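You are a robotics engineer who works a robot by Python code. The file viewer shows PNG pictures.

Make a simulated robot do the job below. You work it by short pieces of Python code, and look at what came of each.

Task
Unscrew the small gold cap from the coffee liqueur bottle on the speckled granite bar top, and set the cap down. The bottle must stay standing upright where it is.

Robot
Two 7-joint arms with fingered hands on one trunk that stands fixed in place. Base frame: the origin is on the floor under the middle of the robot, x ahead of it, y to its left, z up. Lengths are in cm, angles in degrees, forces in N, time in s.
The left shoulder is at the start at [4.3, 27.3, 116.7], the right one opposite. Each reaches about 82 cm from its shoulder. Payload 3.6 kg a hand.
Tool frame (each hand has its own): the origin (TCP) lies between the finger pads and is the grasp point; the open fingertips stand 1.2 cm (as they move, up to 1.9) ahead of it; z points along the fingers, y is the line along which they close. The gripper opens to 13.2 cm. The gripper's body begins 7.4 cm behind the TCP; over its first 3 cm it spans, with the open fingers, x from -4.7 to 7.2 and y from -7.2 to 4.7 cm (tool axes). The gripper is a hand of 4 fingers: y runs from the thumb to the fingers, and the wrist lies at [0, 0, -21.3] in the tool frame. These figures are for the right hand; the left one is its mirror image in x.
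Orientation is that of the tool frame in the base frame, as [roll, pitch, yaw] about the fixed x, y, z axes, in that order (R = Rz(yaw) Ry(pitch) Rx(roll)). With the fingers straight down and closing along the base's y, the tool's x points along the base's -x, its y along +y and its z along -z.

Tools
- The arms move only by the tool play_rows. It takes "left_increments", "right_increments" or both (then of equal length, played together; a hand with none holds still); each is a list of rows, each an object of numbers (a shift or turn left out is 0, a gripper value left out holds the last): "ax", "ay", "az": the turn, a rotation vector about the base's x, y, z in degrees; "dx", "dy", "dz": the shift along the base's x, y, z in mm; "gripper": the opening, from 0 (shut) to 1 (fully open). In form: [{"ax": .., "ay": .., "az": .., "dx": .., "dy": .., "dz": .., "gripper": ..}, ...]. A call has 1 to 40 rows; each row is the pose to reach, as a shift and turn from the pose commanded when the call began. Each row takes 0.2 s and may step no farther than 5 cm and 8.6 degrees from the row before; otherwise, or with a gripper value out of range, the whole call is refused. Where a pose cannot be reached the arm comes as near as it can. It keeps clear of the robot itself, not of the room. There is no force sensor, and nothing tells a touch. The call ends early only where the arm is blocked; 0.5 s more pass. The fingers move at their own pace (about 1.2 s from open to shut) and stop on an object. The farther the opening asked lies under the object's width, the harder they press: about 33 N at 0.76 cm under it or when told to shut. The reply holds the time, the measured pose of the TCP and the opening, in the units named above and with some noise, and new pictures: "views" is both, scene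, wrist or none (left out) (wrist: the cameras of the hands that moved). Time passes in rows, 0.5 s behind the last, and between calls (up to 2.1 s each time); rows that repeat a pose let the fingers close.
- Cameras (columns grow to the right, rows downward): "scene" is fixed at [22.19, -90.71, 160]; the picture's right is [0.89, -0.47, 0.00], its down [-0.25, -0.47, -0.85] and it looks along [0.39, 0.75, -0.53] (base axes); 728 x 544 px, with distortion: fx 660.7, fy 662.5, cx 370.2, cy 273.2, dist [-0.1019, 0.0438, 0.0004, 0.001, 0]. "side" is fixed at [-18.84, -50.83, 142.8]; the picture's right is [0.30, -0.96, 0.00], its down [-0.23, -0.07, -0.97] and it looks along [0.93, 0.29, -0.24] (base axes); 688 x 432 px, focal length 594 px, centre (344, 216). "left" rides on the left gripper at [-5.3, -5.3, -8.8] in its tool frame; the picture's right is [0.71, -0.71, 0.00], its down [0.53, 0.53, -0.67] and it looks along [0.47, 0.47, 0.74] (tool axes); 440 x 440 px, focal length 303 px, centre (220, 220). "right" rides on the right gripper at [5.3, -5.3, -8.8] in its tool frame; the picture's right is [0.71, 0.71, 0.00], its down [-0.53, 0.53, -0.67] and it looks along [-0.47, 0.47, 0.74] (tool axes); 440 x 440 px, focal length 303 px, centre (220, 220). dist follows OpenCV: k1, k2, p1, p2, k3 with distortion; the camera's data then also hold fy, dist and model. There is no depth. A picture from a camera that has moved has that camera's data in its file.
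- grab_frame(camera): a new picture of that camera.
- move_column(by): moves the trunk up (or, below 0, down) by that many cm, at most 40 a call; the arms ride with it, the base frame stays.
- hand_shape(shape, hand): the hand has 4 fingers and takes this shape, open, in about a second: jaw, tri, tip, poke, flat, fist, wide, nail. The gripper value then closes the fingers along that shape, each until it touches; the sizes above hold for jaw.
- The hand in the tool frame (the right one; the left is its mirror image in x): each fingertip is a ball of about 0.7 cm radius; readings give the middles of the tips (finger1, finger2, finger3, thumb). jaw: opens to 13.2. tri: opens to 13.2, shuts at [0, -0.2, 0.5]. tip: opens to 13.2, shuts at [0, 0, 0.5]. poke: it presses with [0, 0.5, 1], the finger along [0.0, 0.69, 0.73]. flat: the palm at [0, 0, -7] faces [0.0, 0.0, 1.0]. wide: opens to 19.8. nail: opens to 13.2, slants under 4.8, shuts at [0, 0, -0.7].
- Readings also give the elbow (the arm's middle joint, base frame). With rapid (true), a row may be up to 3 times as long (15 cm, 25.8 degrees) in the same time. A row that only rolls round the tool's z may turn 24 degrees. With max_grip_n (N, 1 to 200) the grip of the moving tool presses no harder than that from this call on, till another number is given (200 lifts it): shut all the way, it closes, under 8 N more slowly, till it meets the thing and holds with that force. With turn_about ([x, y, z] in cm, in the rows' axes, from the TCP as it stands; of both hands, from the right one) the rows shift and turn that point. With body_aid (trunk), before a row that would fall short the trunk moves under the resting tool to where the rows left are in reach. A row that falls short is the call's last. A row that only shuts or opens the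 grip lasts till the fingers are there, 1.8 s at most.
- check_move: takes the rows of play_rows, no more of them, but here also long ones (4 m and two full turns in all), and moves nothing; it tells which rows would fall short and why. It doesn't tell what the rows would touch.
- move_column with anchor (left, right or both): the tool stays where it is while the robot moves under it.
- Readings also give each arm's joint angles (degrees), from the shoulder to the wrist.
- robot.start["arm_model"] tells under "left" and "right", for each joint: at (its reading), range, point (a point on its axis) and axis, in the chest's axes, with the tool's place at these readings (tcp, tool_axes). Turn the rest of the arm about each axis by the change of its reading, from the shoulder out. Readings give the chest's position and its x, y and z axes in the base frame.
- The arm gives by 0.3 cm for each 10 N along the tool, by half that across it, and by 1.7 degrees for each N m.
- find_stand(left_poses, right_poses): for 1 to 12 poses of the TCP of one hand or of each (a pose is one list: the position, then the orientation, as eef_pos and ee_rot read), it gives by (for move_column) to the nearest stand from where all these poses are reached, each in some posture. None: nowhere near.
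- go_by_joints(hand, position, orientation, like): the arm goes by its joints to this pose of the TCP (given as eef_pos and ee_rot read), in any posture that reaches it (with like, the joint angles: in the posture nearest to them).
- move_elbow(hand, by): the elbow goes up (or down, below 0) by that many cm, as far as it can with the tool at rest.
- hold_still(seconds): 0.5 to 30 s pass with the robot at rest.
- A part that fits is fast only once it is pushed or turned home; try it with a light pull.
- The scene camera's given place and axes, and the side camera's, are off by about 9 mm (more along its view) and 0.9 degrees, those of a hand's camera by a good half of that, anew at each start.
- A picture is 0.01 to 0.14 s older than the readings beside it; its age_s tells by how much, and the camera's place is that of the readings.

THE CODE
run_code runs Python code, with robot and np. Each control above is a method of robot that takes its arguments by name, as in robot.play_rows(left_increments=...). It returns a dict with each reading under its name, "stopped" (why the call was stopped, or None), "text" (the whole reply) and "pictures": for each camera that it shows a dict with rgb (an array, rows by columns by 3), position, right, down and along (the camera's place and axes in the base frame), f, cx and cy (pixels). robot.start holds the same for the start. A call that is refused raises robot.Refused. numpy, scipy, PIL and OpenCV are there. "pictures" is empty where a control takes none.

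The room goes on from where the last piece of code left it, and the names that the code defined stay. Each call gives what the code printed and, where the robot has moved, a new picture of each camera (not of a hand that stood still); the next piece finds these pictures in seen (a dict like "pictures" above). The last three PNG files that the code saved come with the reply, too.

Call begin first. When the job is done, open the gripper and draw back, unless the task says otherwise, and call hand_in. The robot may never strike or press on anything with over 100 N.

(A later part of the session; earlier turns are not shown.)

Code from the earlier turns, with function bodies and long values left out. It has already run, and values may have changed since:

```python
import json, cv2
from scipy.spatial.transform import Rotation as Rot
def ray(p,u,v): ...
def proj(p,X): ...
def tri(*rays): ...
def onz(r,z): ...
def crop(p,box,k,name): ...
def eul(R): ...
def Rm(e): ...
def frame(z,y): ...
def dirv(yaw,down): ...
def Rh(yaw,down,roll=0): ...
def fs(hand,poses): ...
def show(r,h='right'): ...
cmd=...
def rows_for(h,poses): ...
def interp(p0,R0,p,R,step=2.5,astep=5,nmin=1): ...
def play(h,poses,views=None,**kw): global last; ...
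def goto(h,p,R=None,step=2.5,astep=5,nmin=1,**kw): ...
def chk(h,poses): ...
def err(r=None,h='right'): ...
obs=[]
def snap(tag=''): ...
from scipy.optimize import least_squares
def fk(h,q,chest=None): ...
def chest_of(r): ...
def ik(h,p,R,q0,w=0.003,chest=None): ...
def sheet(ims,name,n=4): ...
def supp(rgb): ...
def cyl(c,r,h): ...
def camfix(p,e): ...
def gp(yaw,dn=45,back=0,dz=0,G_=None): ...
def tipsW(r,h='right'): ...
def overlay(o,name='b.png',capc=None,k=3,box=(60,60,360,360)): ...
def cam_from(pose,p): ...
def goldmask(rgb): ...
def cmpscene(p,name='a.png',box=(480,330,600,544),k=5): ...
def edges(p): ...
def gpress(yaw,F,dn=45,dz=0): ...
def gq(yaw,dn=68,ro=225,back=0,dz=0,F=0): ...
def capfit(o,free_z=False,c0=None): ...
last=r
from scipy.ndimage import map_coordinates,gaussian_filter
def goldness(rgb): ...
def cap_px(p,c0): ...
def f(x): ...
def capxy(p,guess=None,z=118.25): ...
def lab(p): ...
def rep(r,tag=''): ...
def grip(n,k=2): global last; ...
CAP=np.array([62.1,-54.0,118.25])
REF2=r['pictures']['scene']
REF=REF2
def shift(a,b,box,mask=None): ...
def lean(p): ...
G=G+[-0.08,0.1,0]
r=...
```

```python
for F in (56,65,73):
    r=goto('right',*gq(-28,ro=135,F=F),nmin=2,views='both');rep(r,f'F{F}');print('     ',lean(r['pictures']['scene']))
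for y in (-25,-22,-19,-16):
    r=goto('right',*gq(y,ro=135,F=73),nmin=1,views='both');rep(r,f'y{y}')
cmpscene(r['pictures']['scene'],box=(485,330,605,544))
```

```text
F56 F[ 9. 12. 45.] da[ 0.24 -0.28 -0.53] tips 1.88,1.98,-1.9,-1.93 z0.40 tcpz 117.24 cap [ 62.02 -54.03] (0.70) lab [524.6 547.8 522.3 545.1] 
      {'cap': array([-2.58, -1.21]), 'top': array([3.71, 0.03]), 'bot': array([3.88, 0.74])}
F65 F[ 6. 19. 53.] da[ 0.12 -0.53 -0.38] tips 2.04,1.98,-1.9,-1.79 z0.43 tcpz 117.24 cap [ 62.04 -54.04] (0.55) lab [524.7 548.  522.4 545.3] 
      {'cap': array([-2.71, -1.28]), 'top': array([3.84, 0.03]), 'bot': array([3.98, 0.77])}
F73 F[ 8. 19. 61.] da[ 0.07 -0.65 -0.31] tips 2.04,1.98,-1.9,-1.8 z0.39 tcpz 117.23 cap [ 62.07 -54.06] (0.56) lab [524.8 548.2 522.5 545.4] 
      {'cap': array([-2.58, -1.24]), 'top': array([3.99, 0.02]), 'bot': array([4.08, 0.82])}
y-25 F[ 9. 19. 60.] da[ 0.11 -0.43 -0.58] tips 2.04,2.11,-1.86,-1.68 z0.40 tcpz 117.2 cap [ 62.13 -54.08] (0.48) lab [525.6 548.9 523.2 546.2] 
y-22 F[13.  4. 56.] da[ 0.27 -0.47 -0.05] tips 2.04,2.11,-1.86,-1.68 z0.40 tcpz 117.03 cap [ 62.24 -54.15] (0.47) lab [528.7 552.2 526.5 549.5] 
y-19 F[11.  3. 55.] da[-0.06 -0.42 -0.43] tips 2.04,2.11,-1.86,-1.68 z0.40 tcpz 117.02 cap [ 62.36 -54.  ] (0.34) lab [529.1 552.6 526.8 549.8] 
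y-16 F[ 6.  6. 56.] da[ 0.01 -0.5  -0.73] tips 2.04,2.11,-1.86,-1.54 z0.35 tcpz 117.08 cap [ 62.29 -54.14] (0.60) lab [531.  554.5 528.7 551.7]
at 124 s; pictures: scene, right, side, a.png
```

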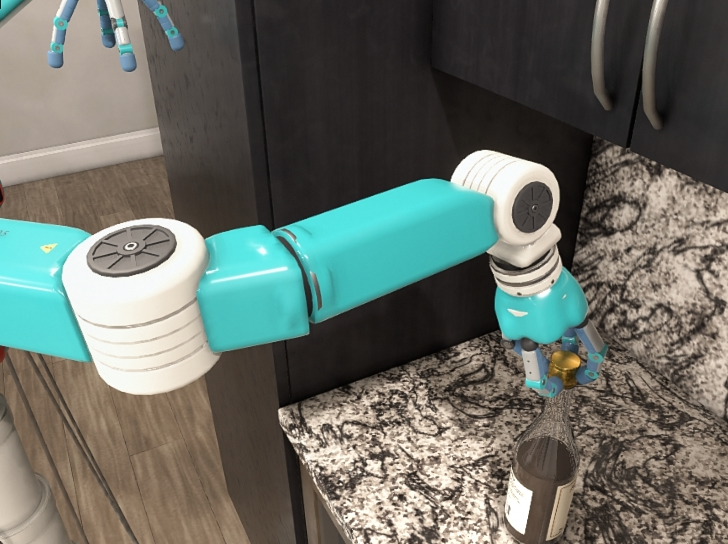

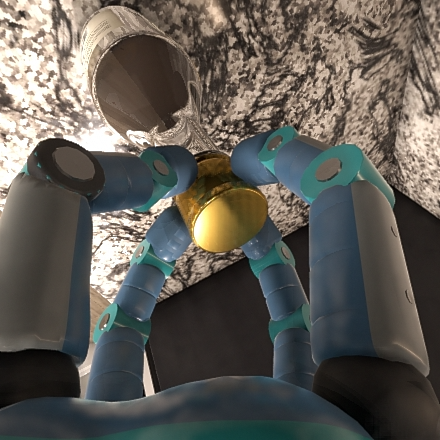

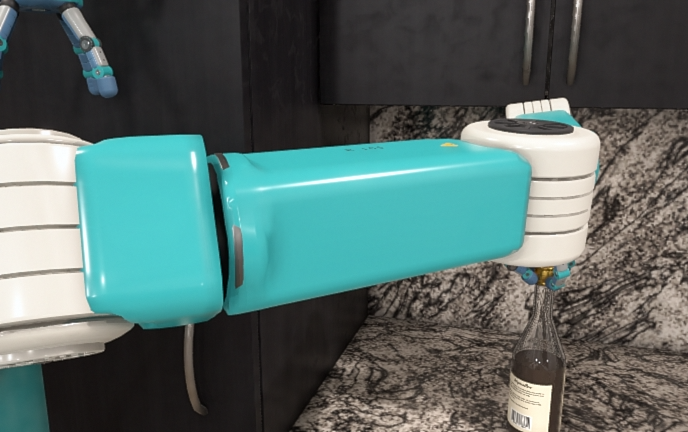

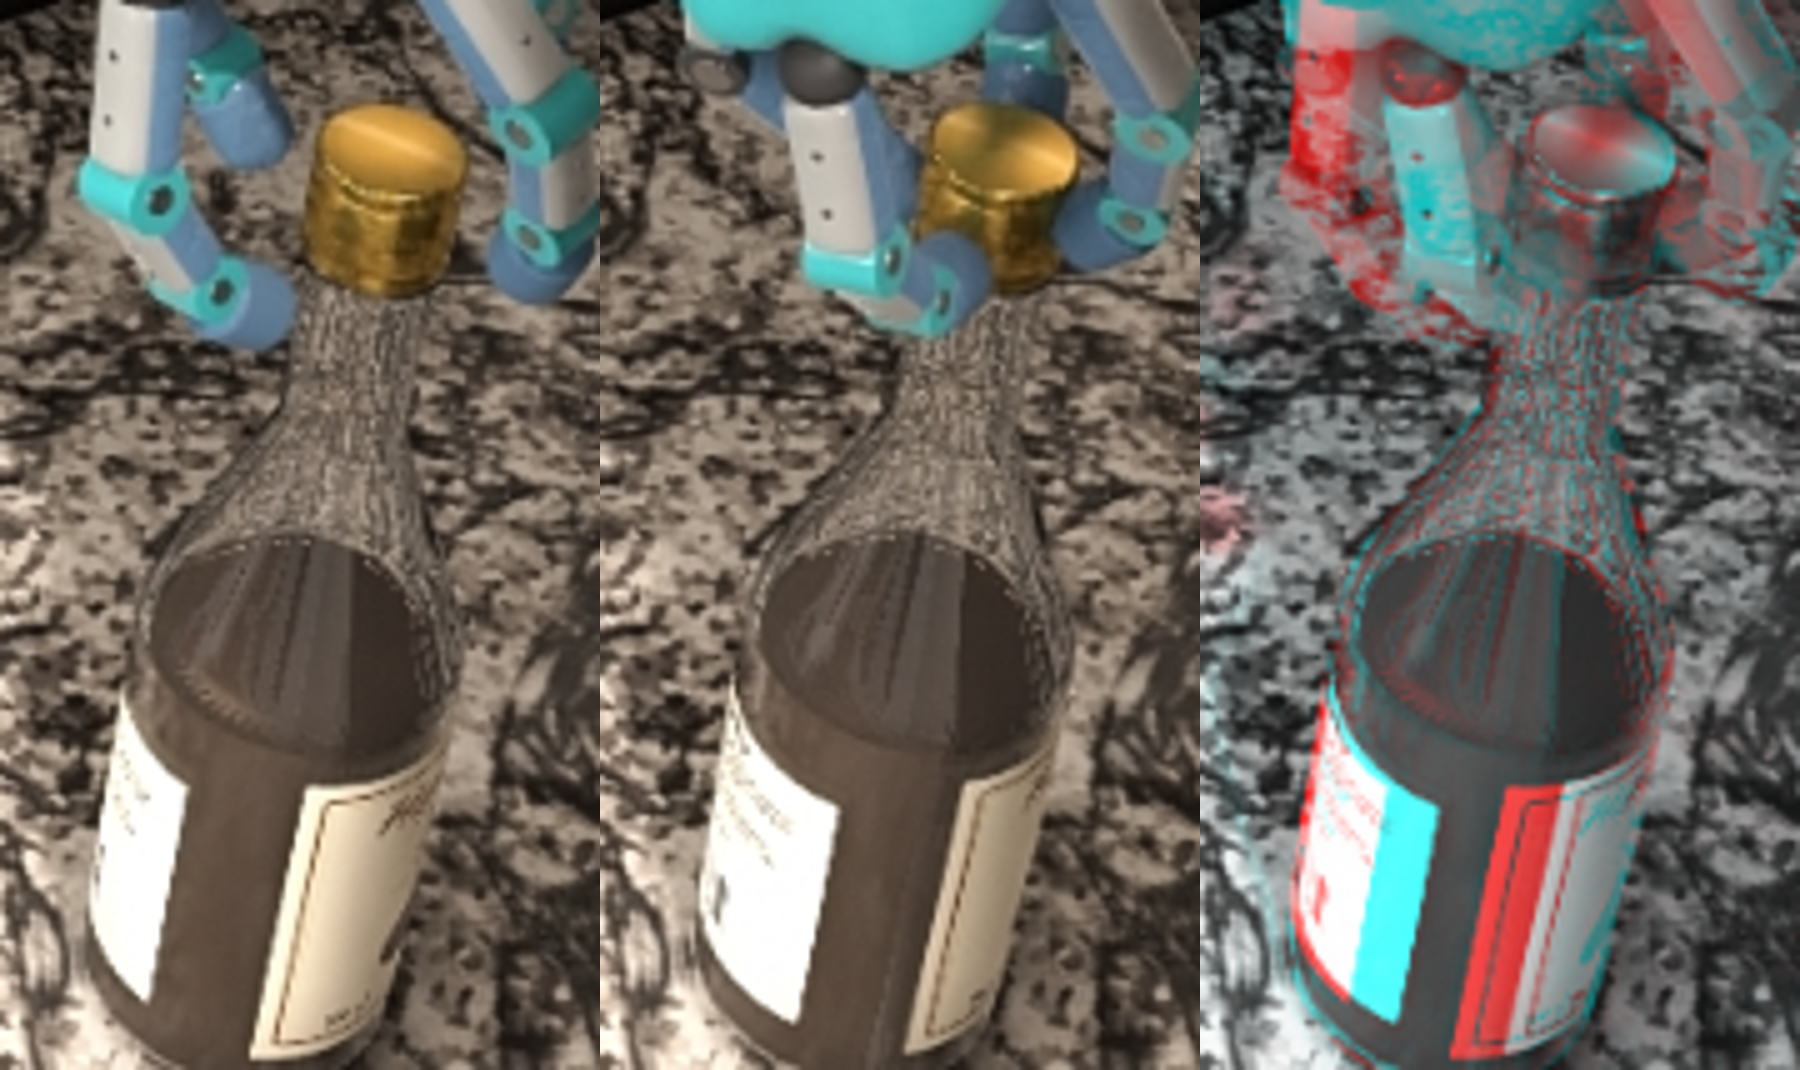

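```python
print(last['text'])
for o in obs[-3:]: print(o['tag'],o['r']['left_eef_pos'],o['r']['left_ee_rot'],o['r']['chest position'],o['r']['chest axes'])
```

```text
clock: 123.6
left_eef_pos: [32.49, -2.67, 141.97]
left_ee_rot: [-179.9, 0.2, -179.9]
left_gripper_width: 13.2
left_shape: jaw
left_fingertips: [[-7.29, -0.05, 0.52], [0.08, 7.29, 0.45], [7.24, 0.0, 0.54], [-0.01, -7.31, 0.44]]
left_joint angles: [120.7, 25.6, -60.5, 79.9, -59.9, 107.5, -0.6]
left_elbow: [29.63, 24.2, 153.26]
right_eef_pos: [62.02, -53.78, 117.08]
right_ee_rot: [163.8, -15.8, 30.5]
right_gripper_width: 3.03
right_shape: jaw
right_fingertips: [[2.04, -0.01, 0.46], [0.12, 2.11, 0.52], [-1.86, -0.01, 0.23], [-0.05, -1.54, 0.21]]
right_joint angles: [69.9, 65.9, -59.4, 55.3, -100.0, 72.7, -113.9]
right_elbow: [25.53, -50.49, 134.94]
right joints allow a turn about the tool's z of: [290.0, -50.0]
trunk travel left (down, up): [-61.2, 6.4]
chest position: [-0.26, 0.18, 133.22]
chest axes: [[1.0, 0.0, 0.0004], [0.0, 1.0, -0.0014], [-0.0004, 0.0014, 1.0]]
j3 [32.76, -2.63, 141.97] [180.0, 0.1, -179.9] [0.16, 0.06, 133.13] [[1.0, 0.0, -0.0021], [0.0, 1.0, 0.0], [0.0021, 0.0, 1.0]]
j4 [32.76, -2.63, 141.96] [180.0, 0.1, -179.9] [0.16, 0.06, 133.13] [[1.0, 0.0, -0.0021], [0.0, 1.0, 0.0001], [0.0021, -0.0001, 1.0]]
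rel2 [32.85, -2.83, 141.9] [180.0, 0.1, -179.9] [0.16, -0.01, 133.23] [[1.0, 0.0, -0.0021], [0.0, 1.0, 0.0001], [0.0021, -0.0001, 1.0]]
at 124 s; pictures: none, as the robot has not moved
```

```python
import os
keep56=last
r=goto('right',*gq(-16,ro=135,F=42),nmin=4,views='both');rep(r,'F42')
for y in (-23,-30,-37):
    r=play('right',[gq(t,ro=135,F=42) for t in (y+3.5,y)],views='both');rep(r,f'y{y}')
cmpscene(r['pictures']['scene'],box=(485,330,605,544))
crop(keep56['pictures']['right'],(150,130,290,270),6,'b.png');crop(r['pictures']['right'],(150,130,290,270),6,'c.png')
```

```text
F42 F[14. 11. 27.] da[-0.03 -0.06 -0.48] tips 2.04,2.11,-1.86,-1.54 z0.35 tcpz 117.1 cap [ 62.26 -54.14] (0.60) lab [531.5 555.  529.2 552.3] 
y-23 F[12.  8. 27.] da[-0.13 -0.32  0.07] tips 2.04,2.04,-1.86,-1.54 z0.38 tcpz 117.1 cap [ 62.17 -54.3 ] (0.35) lab [529.7 553.2 527.3 550.5] 
y-30 F[ 6. -7. 32.] da[-0.1  -0.18  0.29] tips 2.04,2.04,-1.86,-1.54 z0.38 tcpz 117.23 cap [ 62.04 -54.35] (0.63) lab [525.8 549.3 523.7 546.6] 
y-37 F[ 5. -4. 31.] da[0.01 0.17 0.35] tips 2.04,2.04,-1.86,-1.54 z0.38 tcpz 117.23 cap [ 61.91 -54.06] (0.67) lab [522.2 545.1 520.1 542.5]
at 127 s; pictures: scene, right, side, a.png, b.png, c.png
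```

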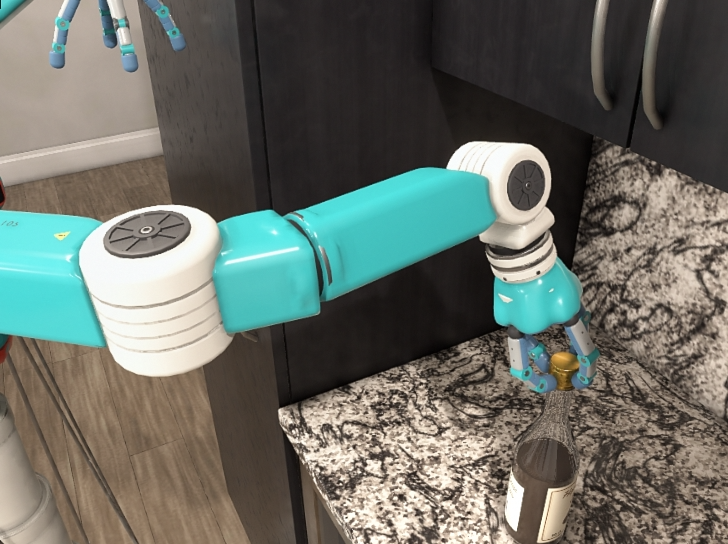

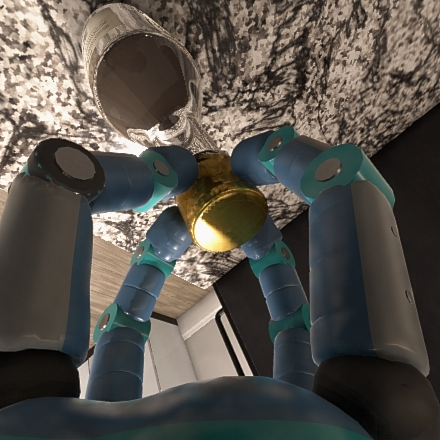

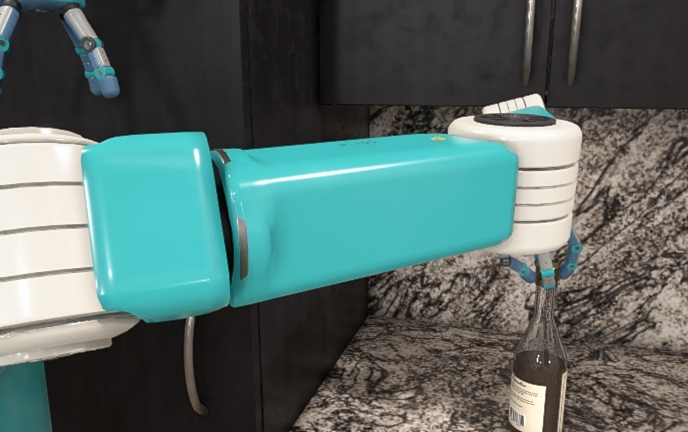

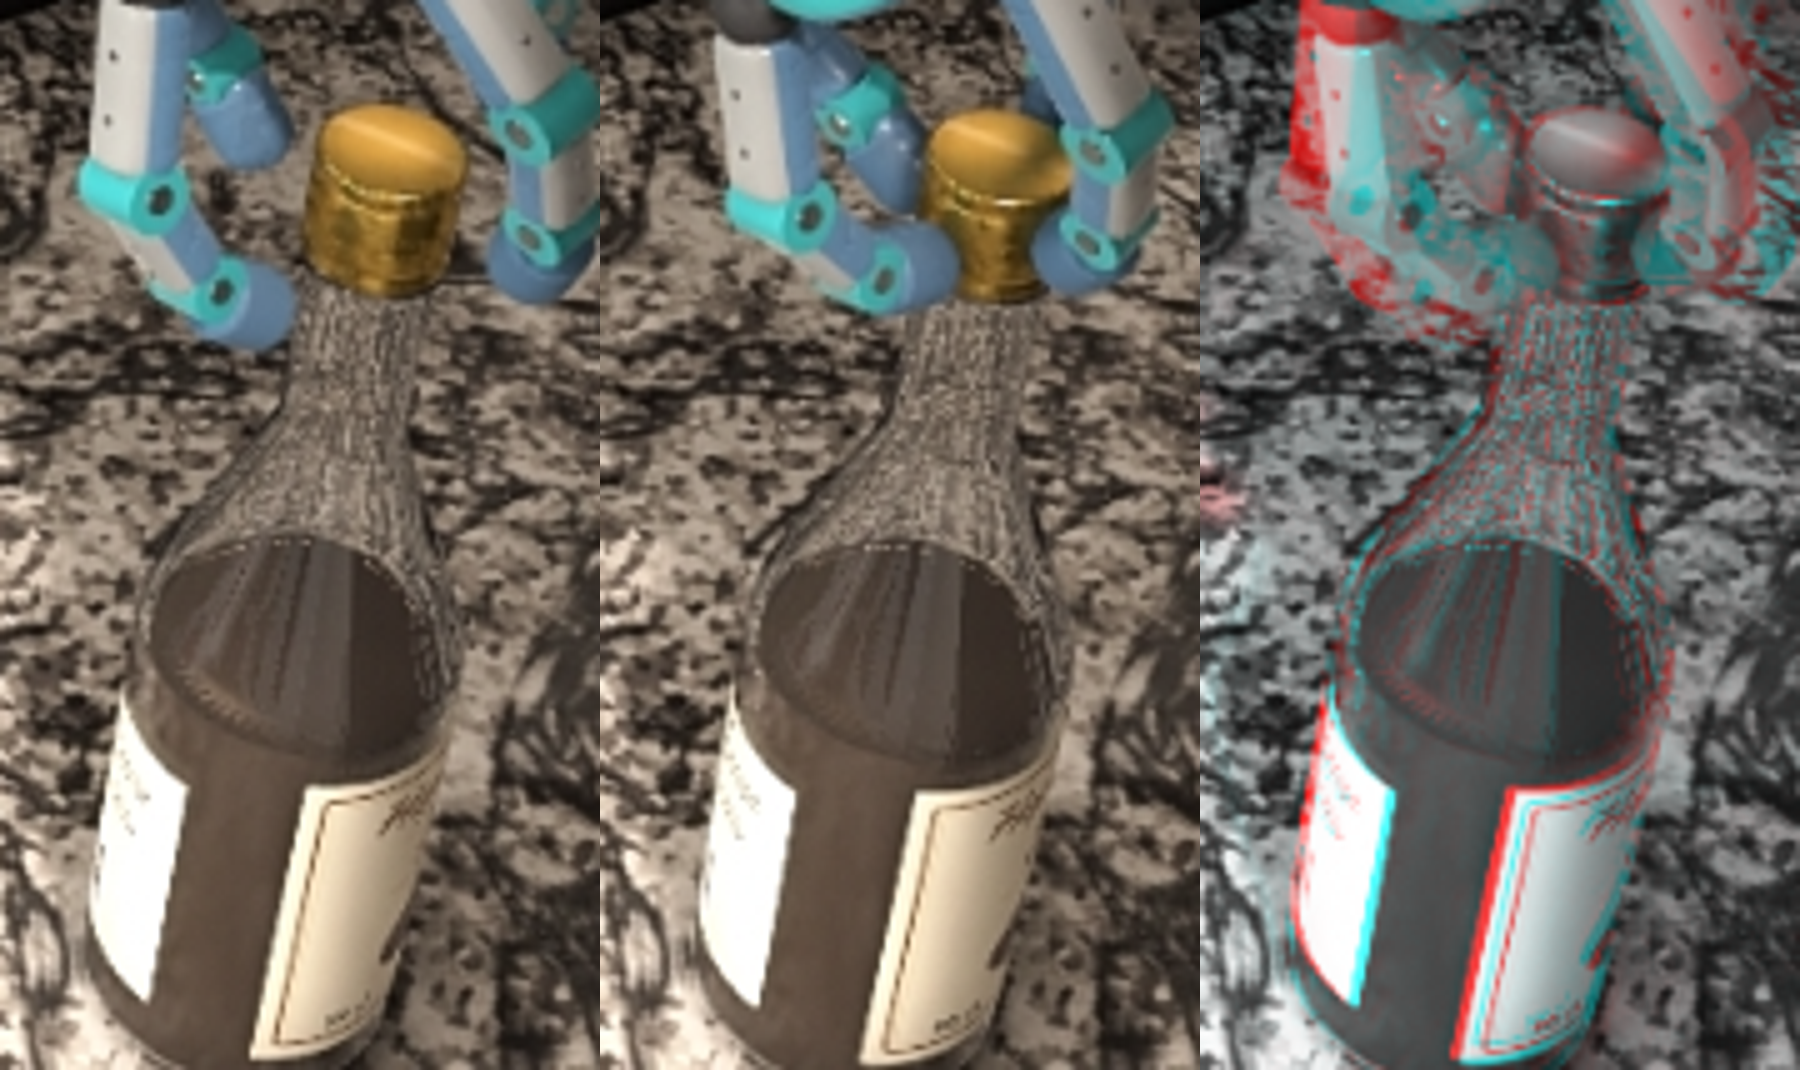

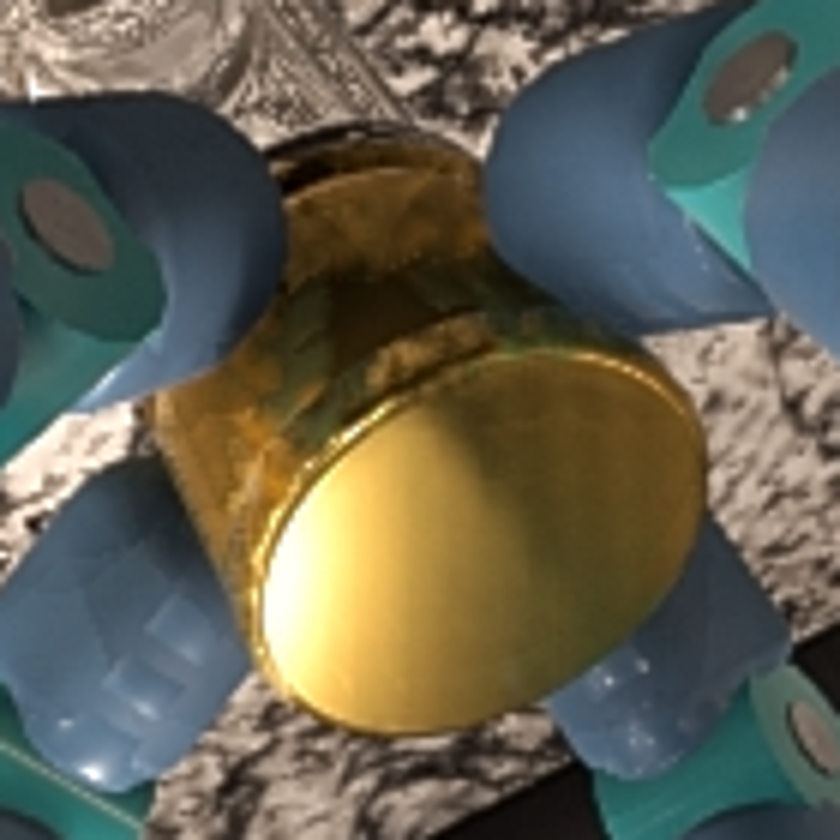

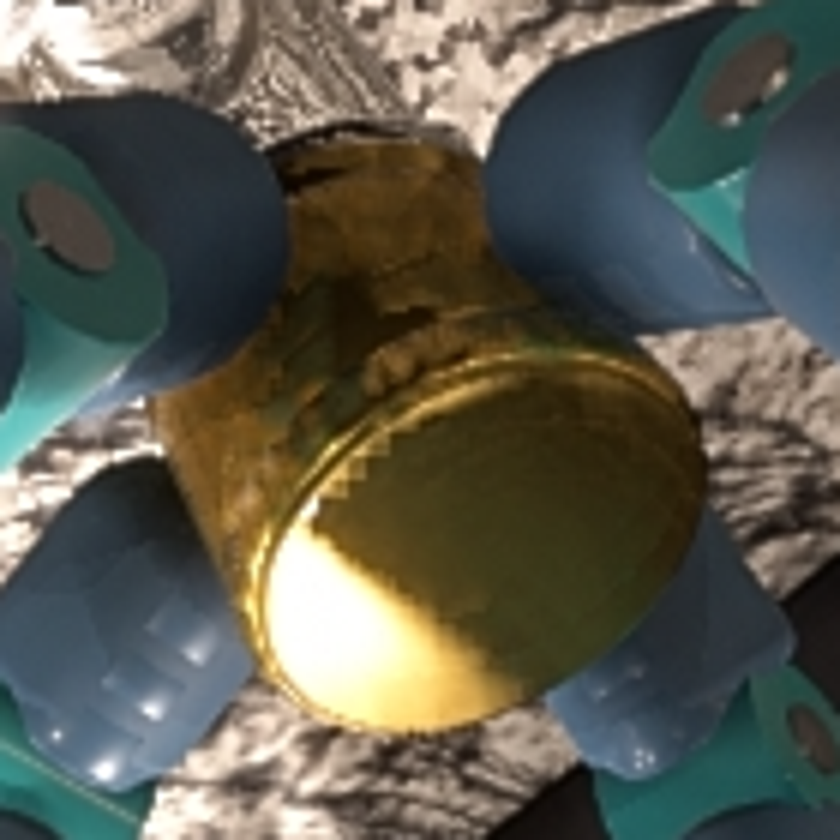

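```python
def release(yaw,dn=68,ro=135,F0=40):
    global last
    r=goto('right',*gq(yaw,dn,ro,F=F0*0.6),nmin=2)
    grip(14);r=goto('right',*gq(yaw,dn,ro,F=F0*0.35),nmin=2,views='both');rep(r,'unload')
    rep(grip(3),'g3')
    r=robot.play_rows(right_increments=[{'gripper':g} for g in (0.24,0.27,0.3,0.35,0.4,0.45)],views='both');last=r
    r=goto('right',*gq(yaw,dn,ro),nmin=2,views='both');rep(r,'open')
r=goto('right',*gq(-40,ro=135,F=42),nmin=2,views='both');rep(r,'y-40')
release(-40)
o=snap('rel3');print(capfit(o));cmpscene(o['pics']['scene'],box=(485,330,605,544))
CH=chest_of(last)
for dn in (72,75,78,81,84):
    out=[]
    for y in (-45,-24,-5):
        q,e=ik('right',*gq(y,dn,135),np.array(last['right_joint angles']));out.append((round(q[3]),round(e,2)))
    print(dn,out,chk('right',[gq(-40,dn,135),gq(-24,dn,135),gq(-10,dn,135)]).split('\n')[0][:200])
```

```text
y-40 F[-2.  1. 24.] da[-0.17  0.14  0.3 ] tips 2.04,2.04,-1.86,-1.54 z0.38 tcpz 117.07 cap [ 62.26 -54.17] (0.60) lab [520.6 543.  518.3 540.4] 
unload F[-4.  1.  4.] da[ 0.01  0.26 -0.05] tips 2.06,2.26,-1.95,-1.66 z0.47 tcpz 117.29 cap [ 62.21 -54.16] (0.46) lab [519.3 541.4 517.2 539.1] 
g3 F[ 2. -7.  6.] da[-0.07  0.15 -0.08] tips 2.15,2.26,-2.01,-1.88 z0.52 tcpz 117.32 cap [ 62.22 -54.16] (0.47) lab [519.4 541.6 517.2 539.2] 
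open F[-6. -3.  2.] da[-0.17  0.14 -0.1 ] tips 3.59,3.52,-3.61,-3.71 z0.51 tcpz 117.62 cap [ 62.17 -54.17] (0.35) lab [519.5 541.6 517.3 539.2] 
(array([ 62.15, -54.31, 118.25]), np.float64(0.94))
72 [(47, np.float64(0.0)), (49, np.float64(0.0)), (47, np.float64(0.0))] every row is in reach
75 [(40, np.float64(0.0)), (43, np.float64(0.0)), (40, np.float64(0.01))] every row is in reach
78 [(30, np.float64(0.01)), (33, np.float64(0.01)), (31, np.float64(0.01))] every row is in reach
81 [(12, np.float64(0.14)), (17, np.float64(0.04)), (13, np.float64(0.12))] every row is in reach
84 [(11, np.float64(0.8)), (11, np.float64(0.7)), (11, np.float64(0.79))] right hand would fall short: row 1, 2, 3 (row 1: the arm is stretched; short by 0.1 cm and 3.0 degrees; no clear posture reaches the last pose from here; it does with the tool turned by [-5.0, -30.0,
at 134 s; pictures: scene, right, side, a.png
```

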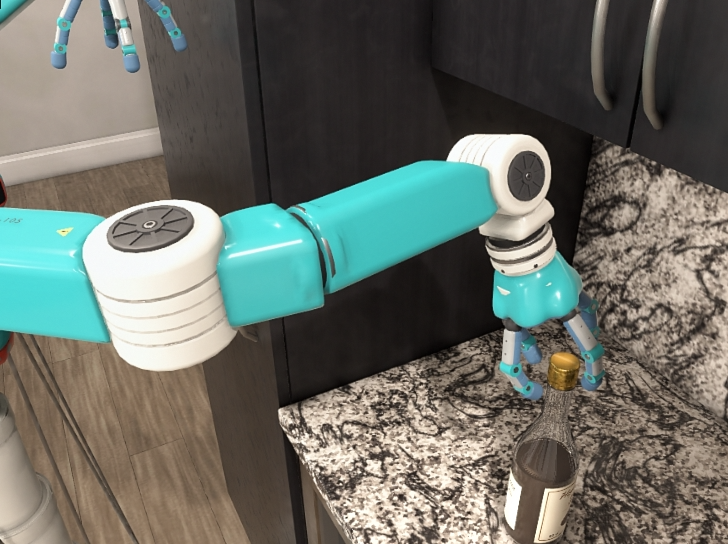

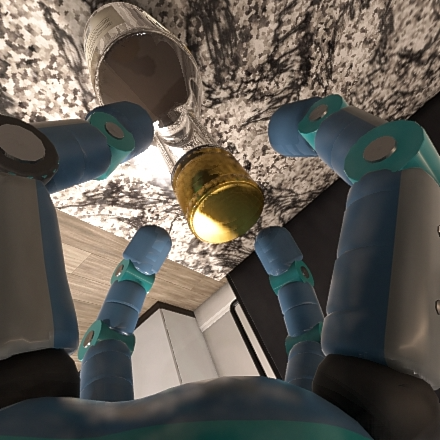

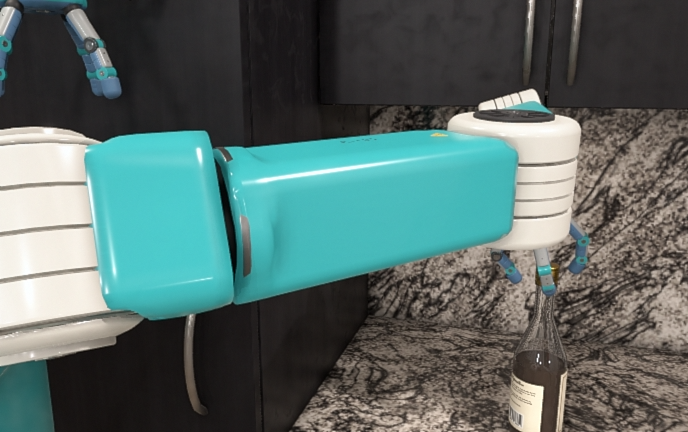

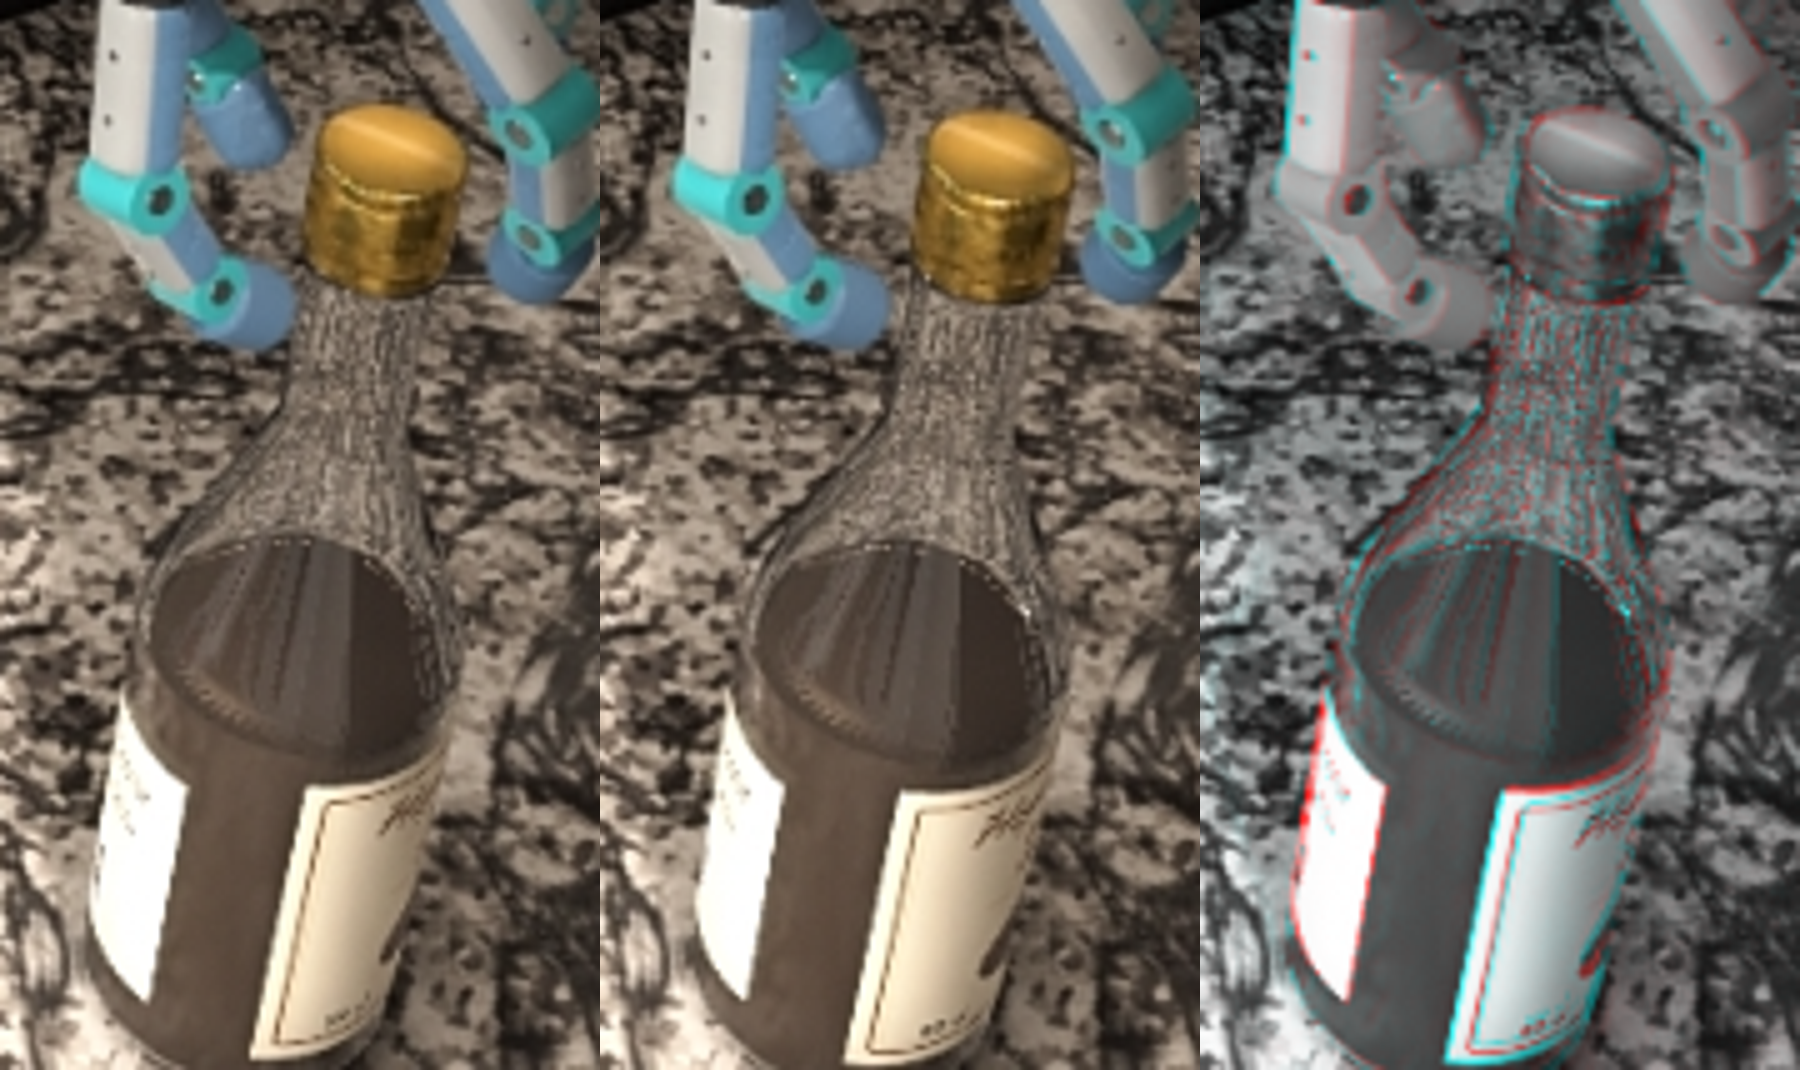

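```python
CAP=np.array([62.14,-54.22,118.25]);G=CAP-[0,0,1.0]
DN=77
r=goto('right',*gq(-38,DN,135),astep=3,views='both');rep(r,'open');show(r)
o=snap('s0');print(capfit(o))
REF=o['pics']['scene']
crop(o['pics']['scene'],(400,20,700,260),3,'a.png')
```

```text
open F[-1.  3.  2.] da[-0.05  0.15 -0.25] tips 3.59,3.52,-3.61,-3.71 z0.51 tcpz 117.81 cap [ 62.19 -54.16] (0.28) lab [519.5 541.6 517.3 539.2] 
t 135.7 stop None right [62.03, -54.1, 117.81] [170.7, -9.0, 7.5] w 5.96
   tips [[3.59, 0.02, 0.54], [-0.03, 3.52, 0.51], [-3.61, 0.03, 0.45], [-0.01, -3.71, 0.54]] q [78.6, 55.2, -62.4, 33.8, -101.9, 84.5, -102.5] elbow [29.68, -45.62, 136.21]
(array([ 62.16, -54.33, 118.25]), np.float64(0.78))
at 136 s; pictures: scene, right, side, a.png
```

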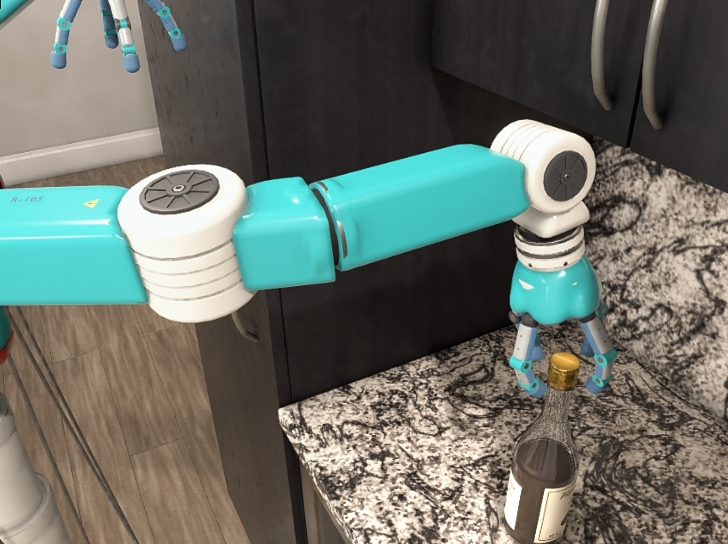

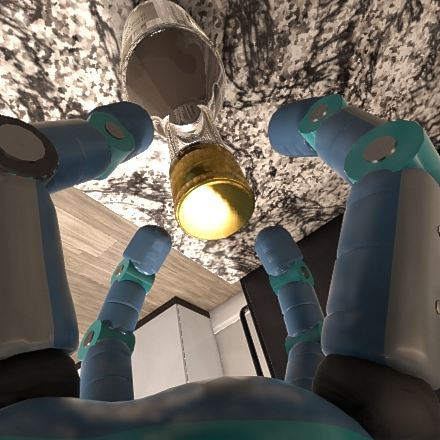

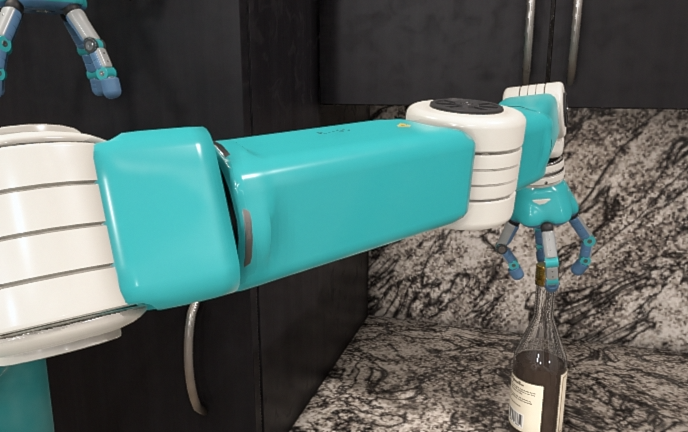

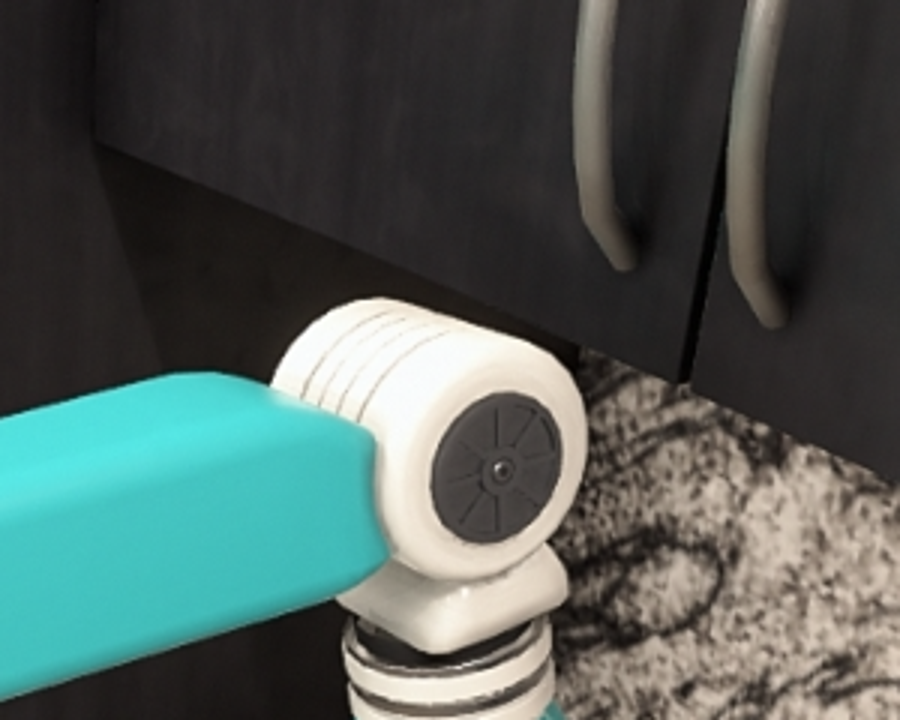

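```python
Y=-38
def pr(F,y=None,n=2,tag=None):
    r=goto('right',*gq(Y if y is None else y,DN,135,F=F),nmin=n,views='both');rep(r,tag or f'F{F} y{Y if y is None else y}');return r
def lean(p):
    return dict(cap=shift(REF['rgb'],p['rgb'],(553,350,574,358)).tolist(),liq=shift(REF['rgb'],p['rgb'],(520,434,566,446)).tolist(),top=shift(REF['rgb'],p['rgb'],(514,478,566,494)).tolist(),bot=shift(REF['rgb'],p['rgb'],(507,520,552,543)).tolist())
r=robot.play_rows(right_increments=[{'gripper':0.3}])
rep(grip(4,3),'g4');pr(10);rep(grip(12),'g12');pr(24);rep(grip(22),'g22');pr(40);r=grip(60);rep(r,'g60');print(lean(r['pictures']['scene']))
r=pr(55);print(lean(r['pictures']['scene']))
r=pr(70);print(lean(r['pictures']['scene']))
```

```text
g4 F[-1.  2.  2.] da[-0.05  0.15 -0.25] tips 2.13,2.01,-2.13,-2.05 z0.52 tcpz 117.79 cap [ 62.05 -54.14] (0.66) lab [519.5 541.6 517.3 539.2] 
F10 y-38 F[-2. -0. 10.] da[-0.13  0.04 -0.26] tips 2.13,2.01,-2.13,-2.05 z0.52 tcpz 117.75 cap [ 62.05 -54.15] (0.51) lab [519.6 541.7 517.4 539.3] 
g12 F[-4.  0.  9.] da[-0.05  0.15 -0.25] tips 2.08,1.91,-2.04,-1.99 z0.48 tcpz 117.71 cap [ 62.05 -54.14] (0.59) lab [519.5 541.6 517.4 539.2] 
F24 y-38 F[-6.  1. 18.] da[-0.12 -0.06 -0.36] tips 2.08,1.91,-2.04,-1.99 z0.48 tcpz 117.58 cap [ 62.02 -54.16] (0.49) lab [519.6 541.8 517.5 539.4] 
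g22 F[-7.  2. 16.] da[-0.13  0.04 -0.36] tips 2.08,1.93,-1.96,-1.85 z0.44 tcpz 117.54 cap [ 62.02 -54.15] (0.44) lab [519.7 541.8 517.6 539.4] 
F40 y-38 F[-14.   7.  26.] da[-0.11 -0.16 -0.36] tips 2.08,2.01,-1.87,-1.81 z0.45 tcpz 117.39 cap [ 62.02 -54.18] (0.45) lab [519.8 542.2 517.7 539.5] 
g60 F[-15.   9.  25.] da[-0.11 -0.16 -0.26] tips 1.88,2.0,-1.87,-1.77 z0.36 tcpz 117.36 cap [ 62.02 -54.17] (0.36) lab [519.8 542.1 517.6 539.5] 
{'cap': [0.18, 0.1], 'liq': [0.23, 0.12], 'top': [0.33, 0.06], 'bot': [0.29, 0.19]}
F55 y-38 F[-6. 13. 39.] da[-0.19 -0.28  0.02] tips 1.88,2.0,-1.87,-1.69 z0.36 tcpz 117.31 cap [ 62.01 -54.18] (0.41) lab [519.8 542.  517.7 539.5] 
{'cap': [0.16, 0.08], 'liq': [0.24, 0.17], 'top': [0.32, 0.07], 'bot': [0.28, 0.16]}
F70 y-38 F[-5. 13. 53.] da[-0.18 -0.37  0.02] tips 1.88,2.0,-1.87,-1.69 z0.36 tcpz 117.27 cap [ 62.03 -54.18] (0.44) lab [519.8 542.1 517.7 539.5] 
{'cap': [0.32, 0.06], 'liq': [0.36, 0.08], 'top': [0.4, 0.04], 'bot': [0.31, 0.1]}
at 144 s; pictures: scene, right, left, side
```

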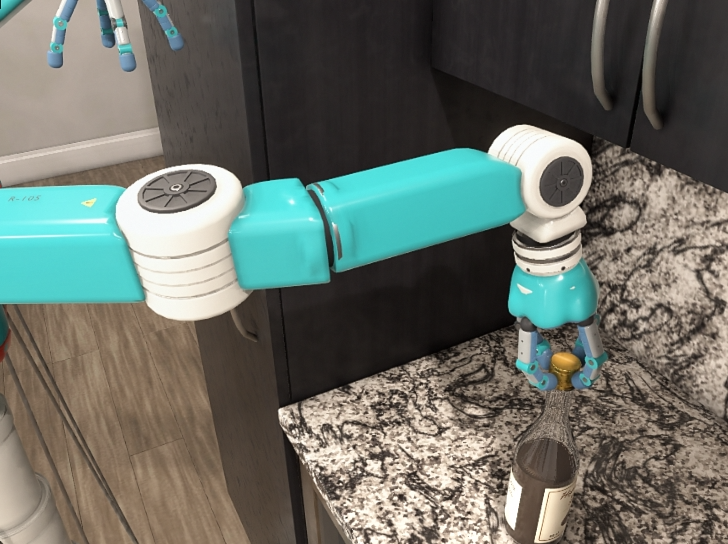

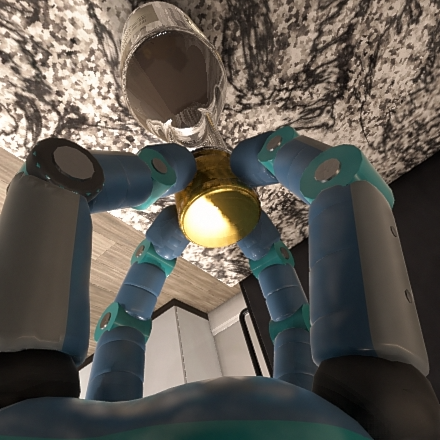

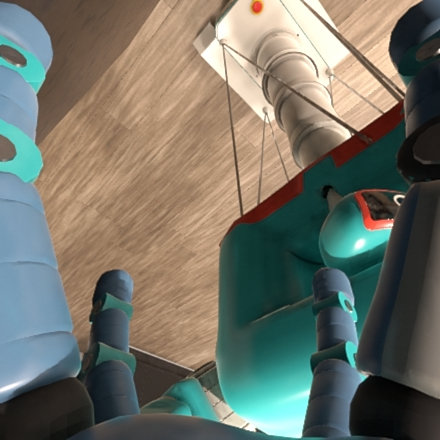

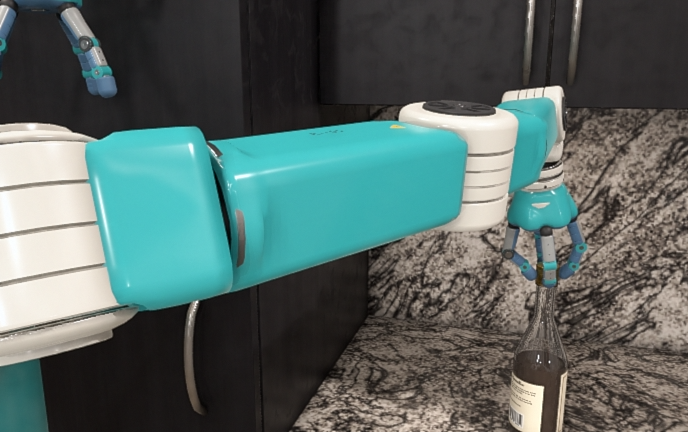

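```python
r=pr(80);print(lean(r['pictures']['scene']))
r=pr(89);print(lean(r['pictures']['scene']))
for Y in (-36,-34,-32,-30,-28):
    r=pr(89,n=1);print(lean(r['pictures']['scene']))
cmpscene(r['pictures']['scene'],box=(485,330,605,544))
```

```text
F80 y-38 F[-12.   9.  60.] da[-0.25 -0.59 -0.1 ] tips 1.88,2.0,-1.83,-1.69 z0.36 tcpz 117.2 cap [ 62.04 -54.17] (0.43) lab [519.8 542.2 517.7 539.5] 
{'cap': [0.32, 0.07], 'liq': [0.47, 0.05], 'top': [0.45, -0.0], 'bot': [0.34, 0.05]}
F89 y-38 F[-4. 14. 66.] da[-0.12 -0.77 -0.18] tips 1.88,2.07,-1.83,-1.62 z0.32 tcpz 117.09 cap [ 62.14 -54.23] (0.56) lab [519.9 542.3 517.7 539.6] 
{'cap': [0.94, -0.08], 'liq': [0.98, -0.08], 'top': [0.82, -0.23], 'bot': [0.45, -0.32]}
F89 y-36 F[ 4. 12. 67.] da[-0.19 -0.79 -0.2 ] tips 1.88,2.11,-1.82,-1.62 z0.26 tcpz 117.1 cap [ 62.15 -54.25] (0.55) lab [520.7 542.9 518.4 540.2] 
{'cap': [0.93, -0.24], 'liq': [1.28, -0.23], 'top': [1.3, -0.29], 'bot': [1.01, -0.22]}
F89 y-34 F[ 4. 10. 67.] da[ 0.22 -0.72 -0.53] tips 1.88,2.11,-1.82,-1.62 z0.26 tcpz 117.1 cap [ 62.13 -54.25] (0.52) lab [521.1 543.5 518.8 540.8] 
{'cap': [0.77, -0.19], 'liq': [1.33, -0.15], 'top': [1.7, -0.15], 'bot': [1.49, 0.07]}
F89 y-32 F[ 3. 10. 67.] da[ 0.12 -0.64 -0.65] tips 1.88,2.11,-1.82,-1.62 z0.26 tcpz 117.09 cap [ 62.13 -54.37] (0.56) lab [521.9 544.5 519.7 542. ] 
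{'cap': [0.73, -0.07], 'liq': [1.52, 0.03], 'top': [2.35, 0.1], 'bot': [2.17, 0.59]}
F89 y-30 F[ 5. 14. 69.] da[-0.14 -0.71 -0.8 ] tips 1.88,2.11,-1.82,-1.62 z0.26 tcpz 117.15 cap [ 62.15 -54.36] (0.51) lab [522.7 545.4 520.6 543. ] 
{'cap': [0.87, -0.11], 'liq': [1.73, 0.14], 'top': [3.05, 0.34], 'bot': [2.97, 0.64]}
F89 y-28 F[ 5. 13. 68.] da[-0.15 -0.62 -0.9 ] tips 1.88,2.11,-1.82,-1.62 z0.26 tcpz 117.14 cap [ 62.2  -54.46] (0.57) lab [524.5 547.5 522.3 544.9] 
{'cap': [0.5, -0.16], 'liq': [2.05, 0.37], 'top': [4.53, 0.88], 'bot': [4.74, 0.74]}
at 148 s; pictures: scene, right, side, a.png
```

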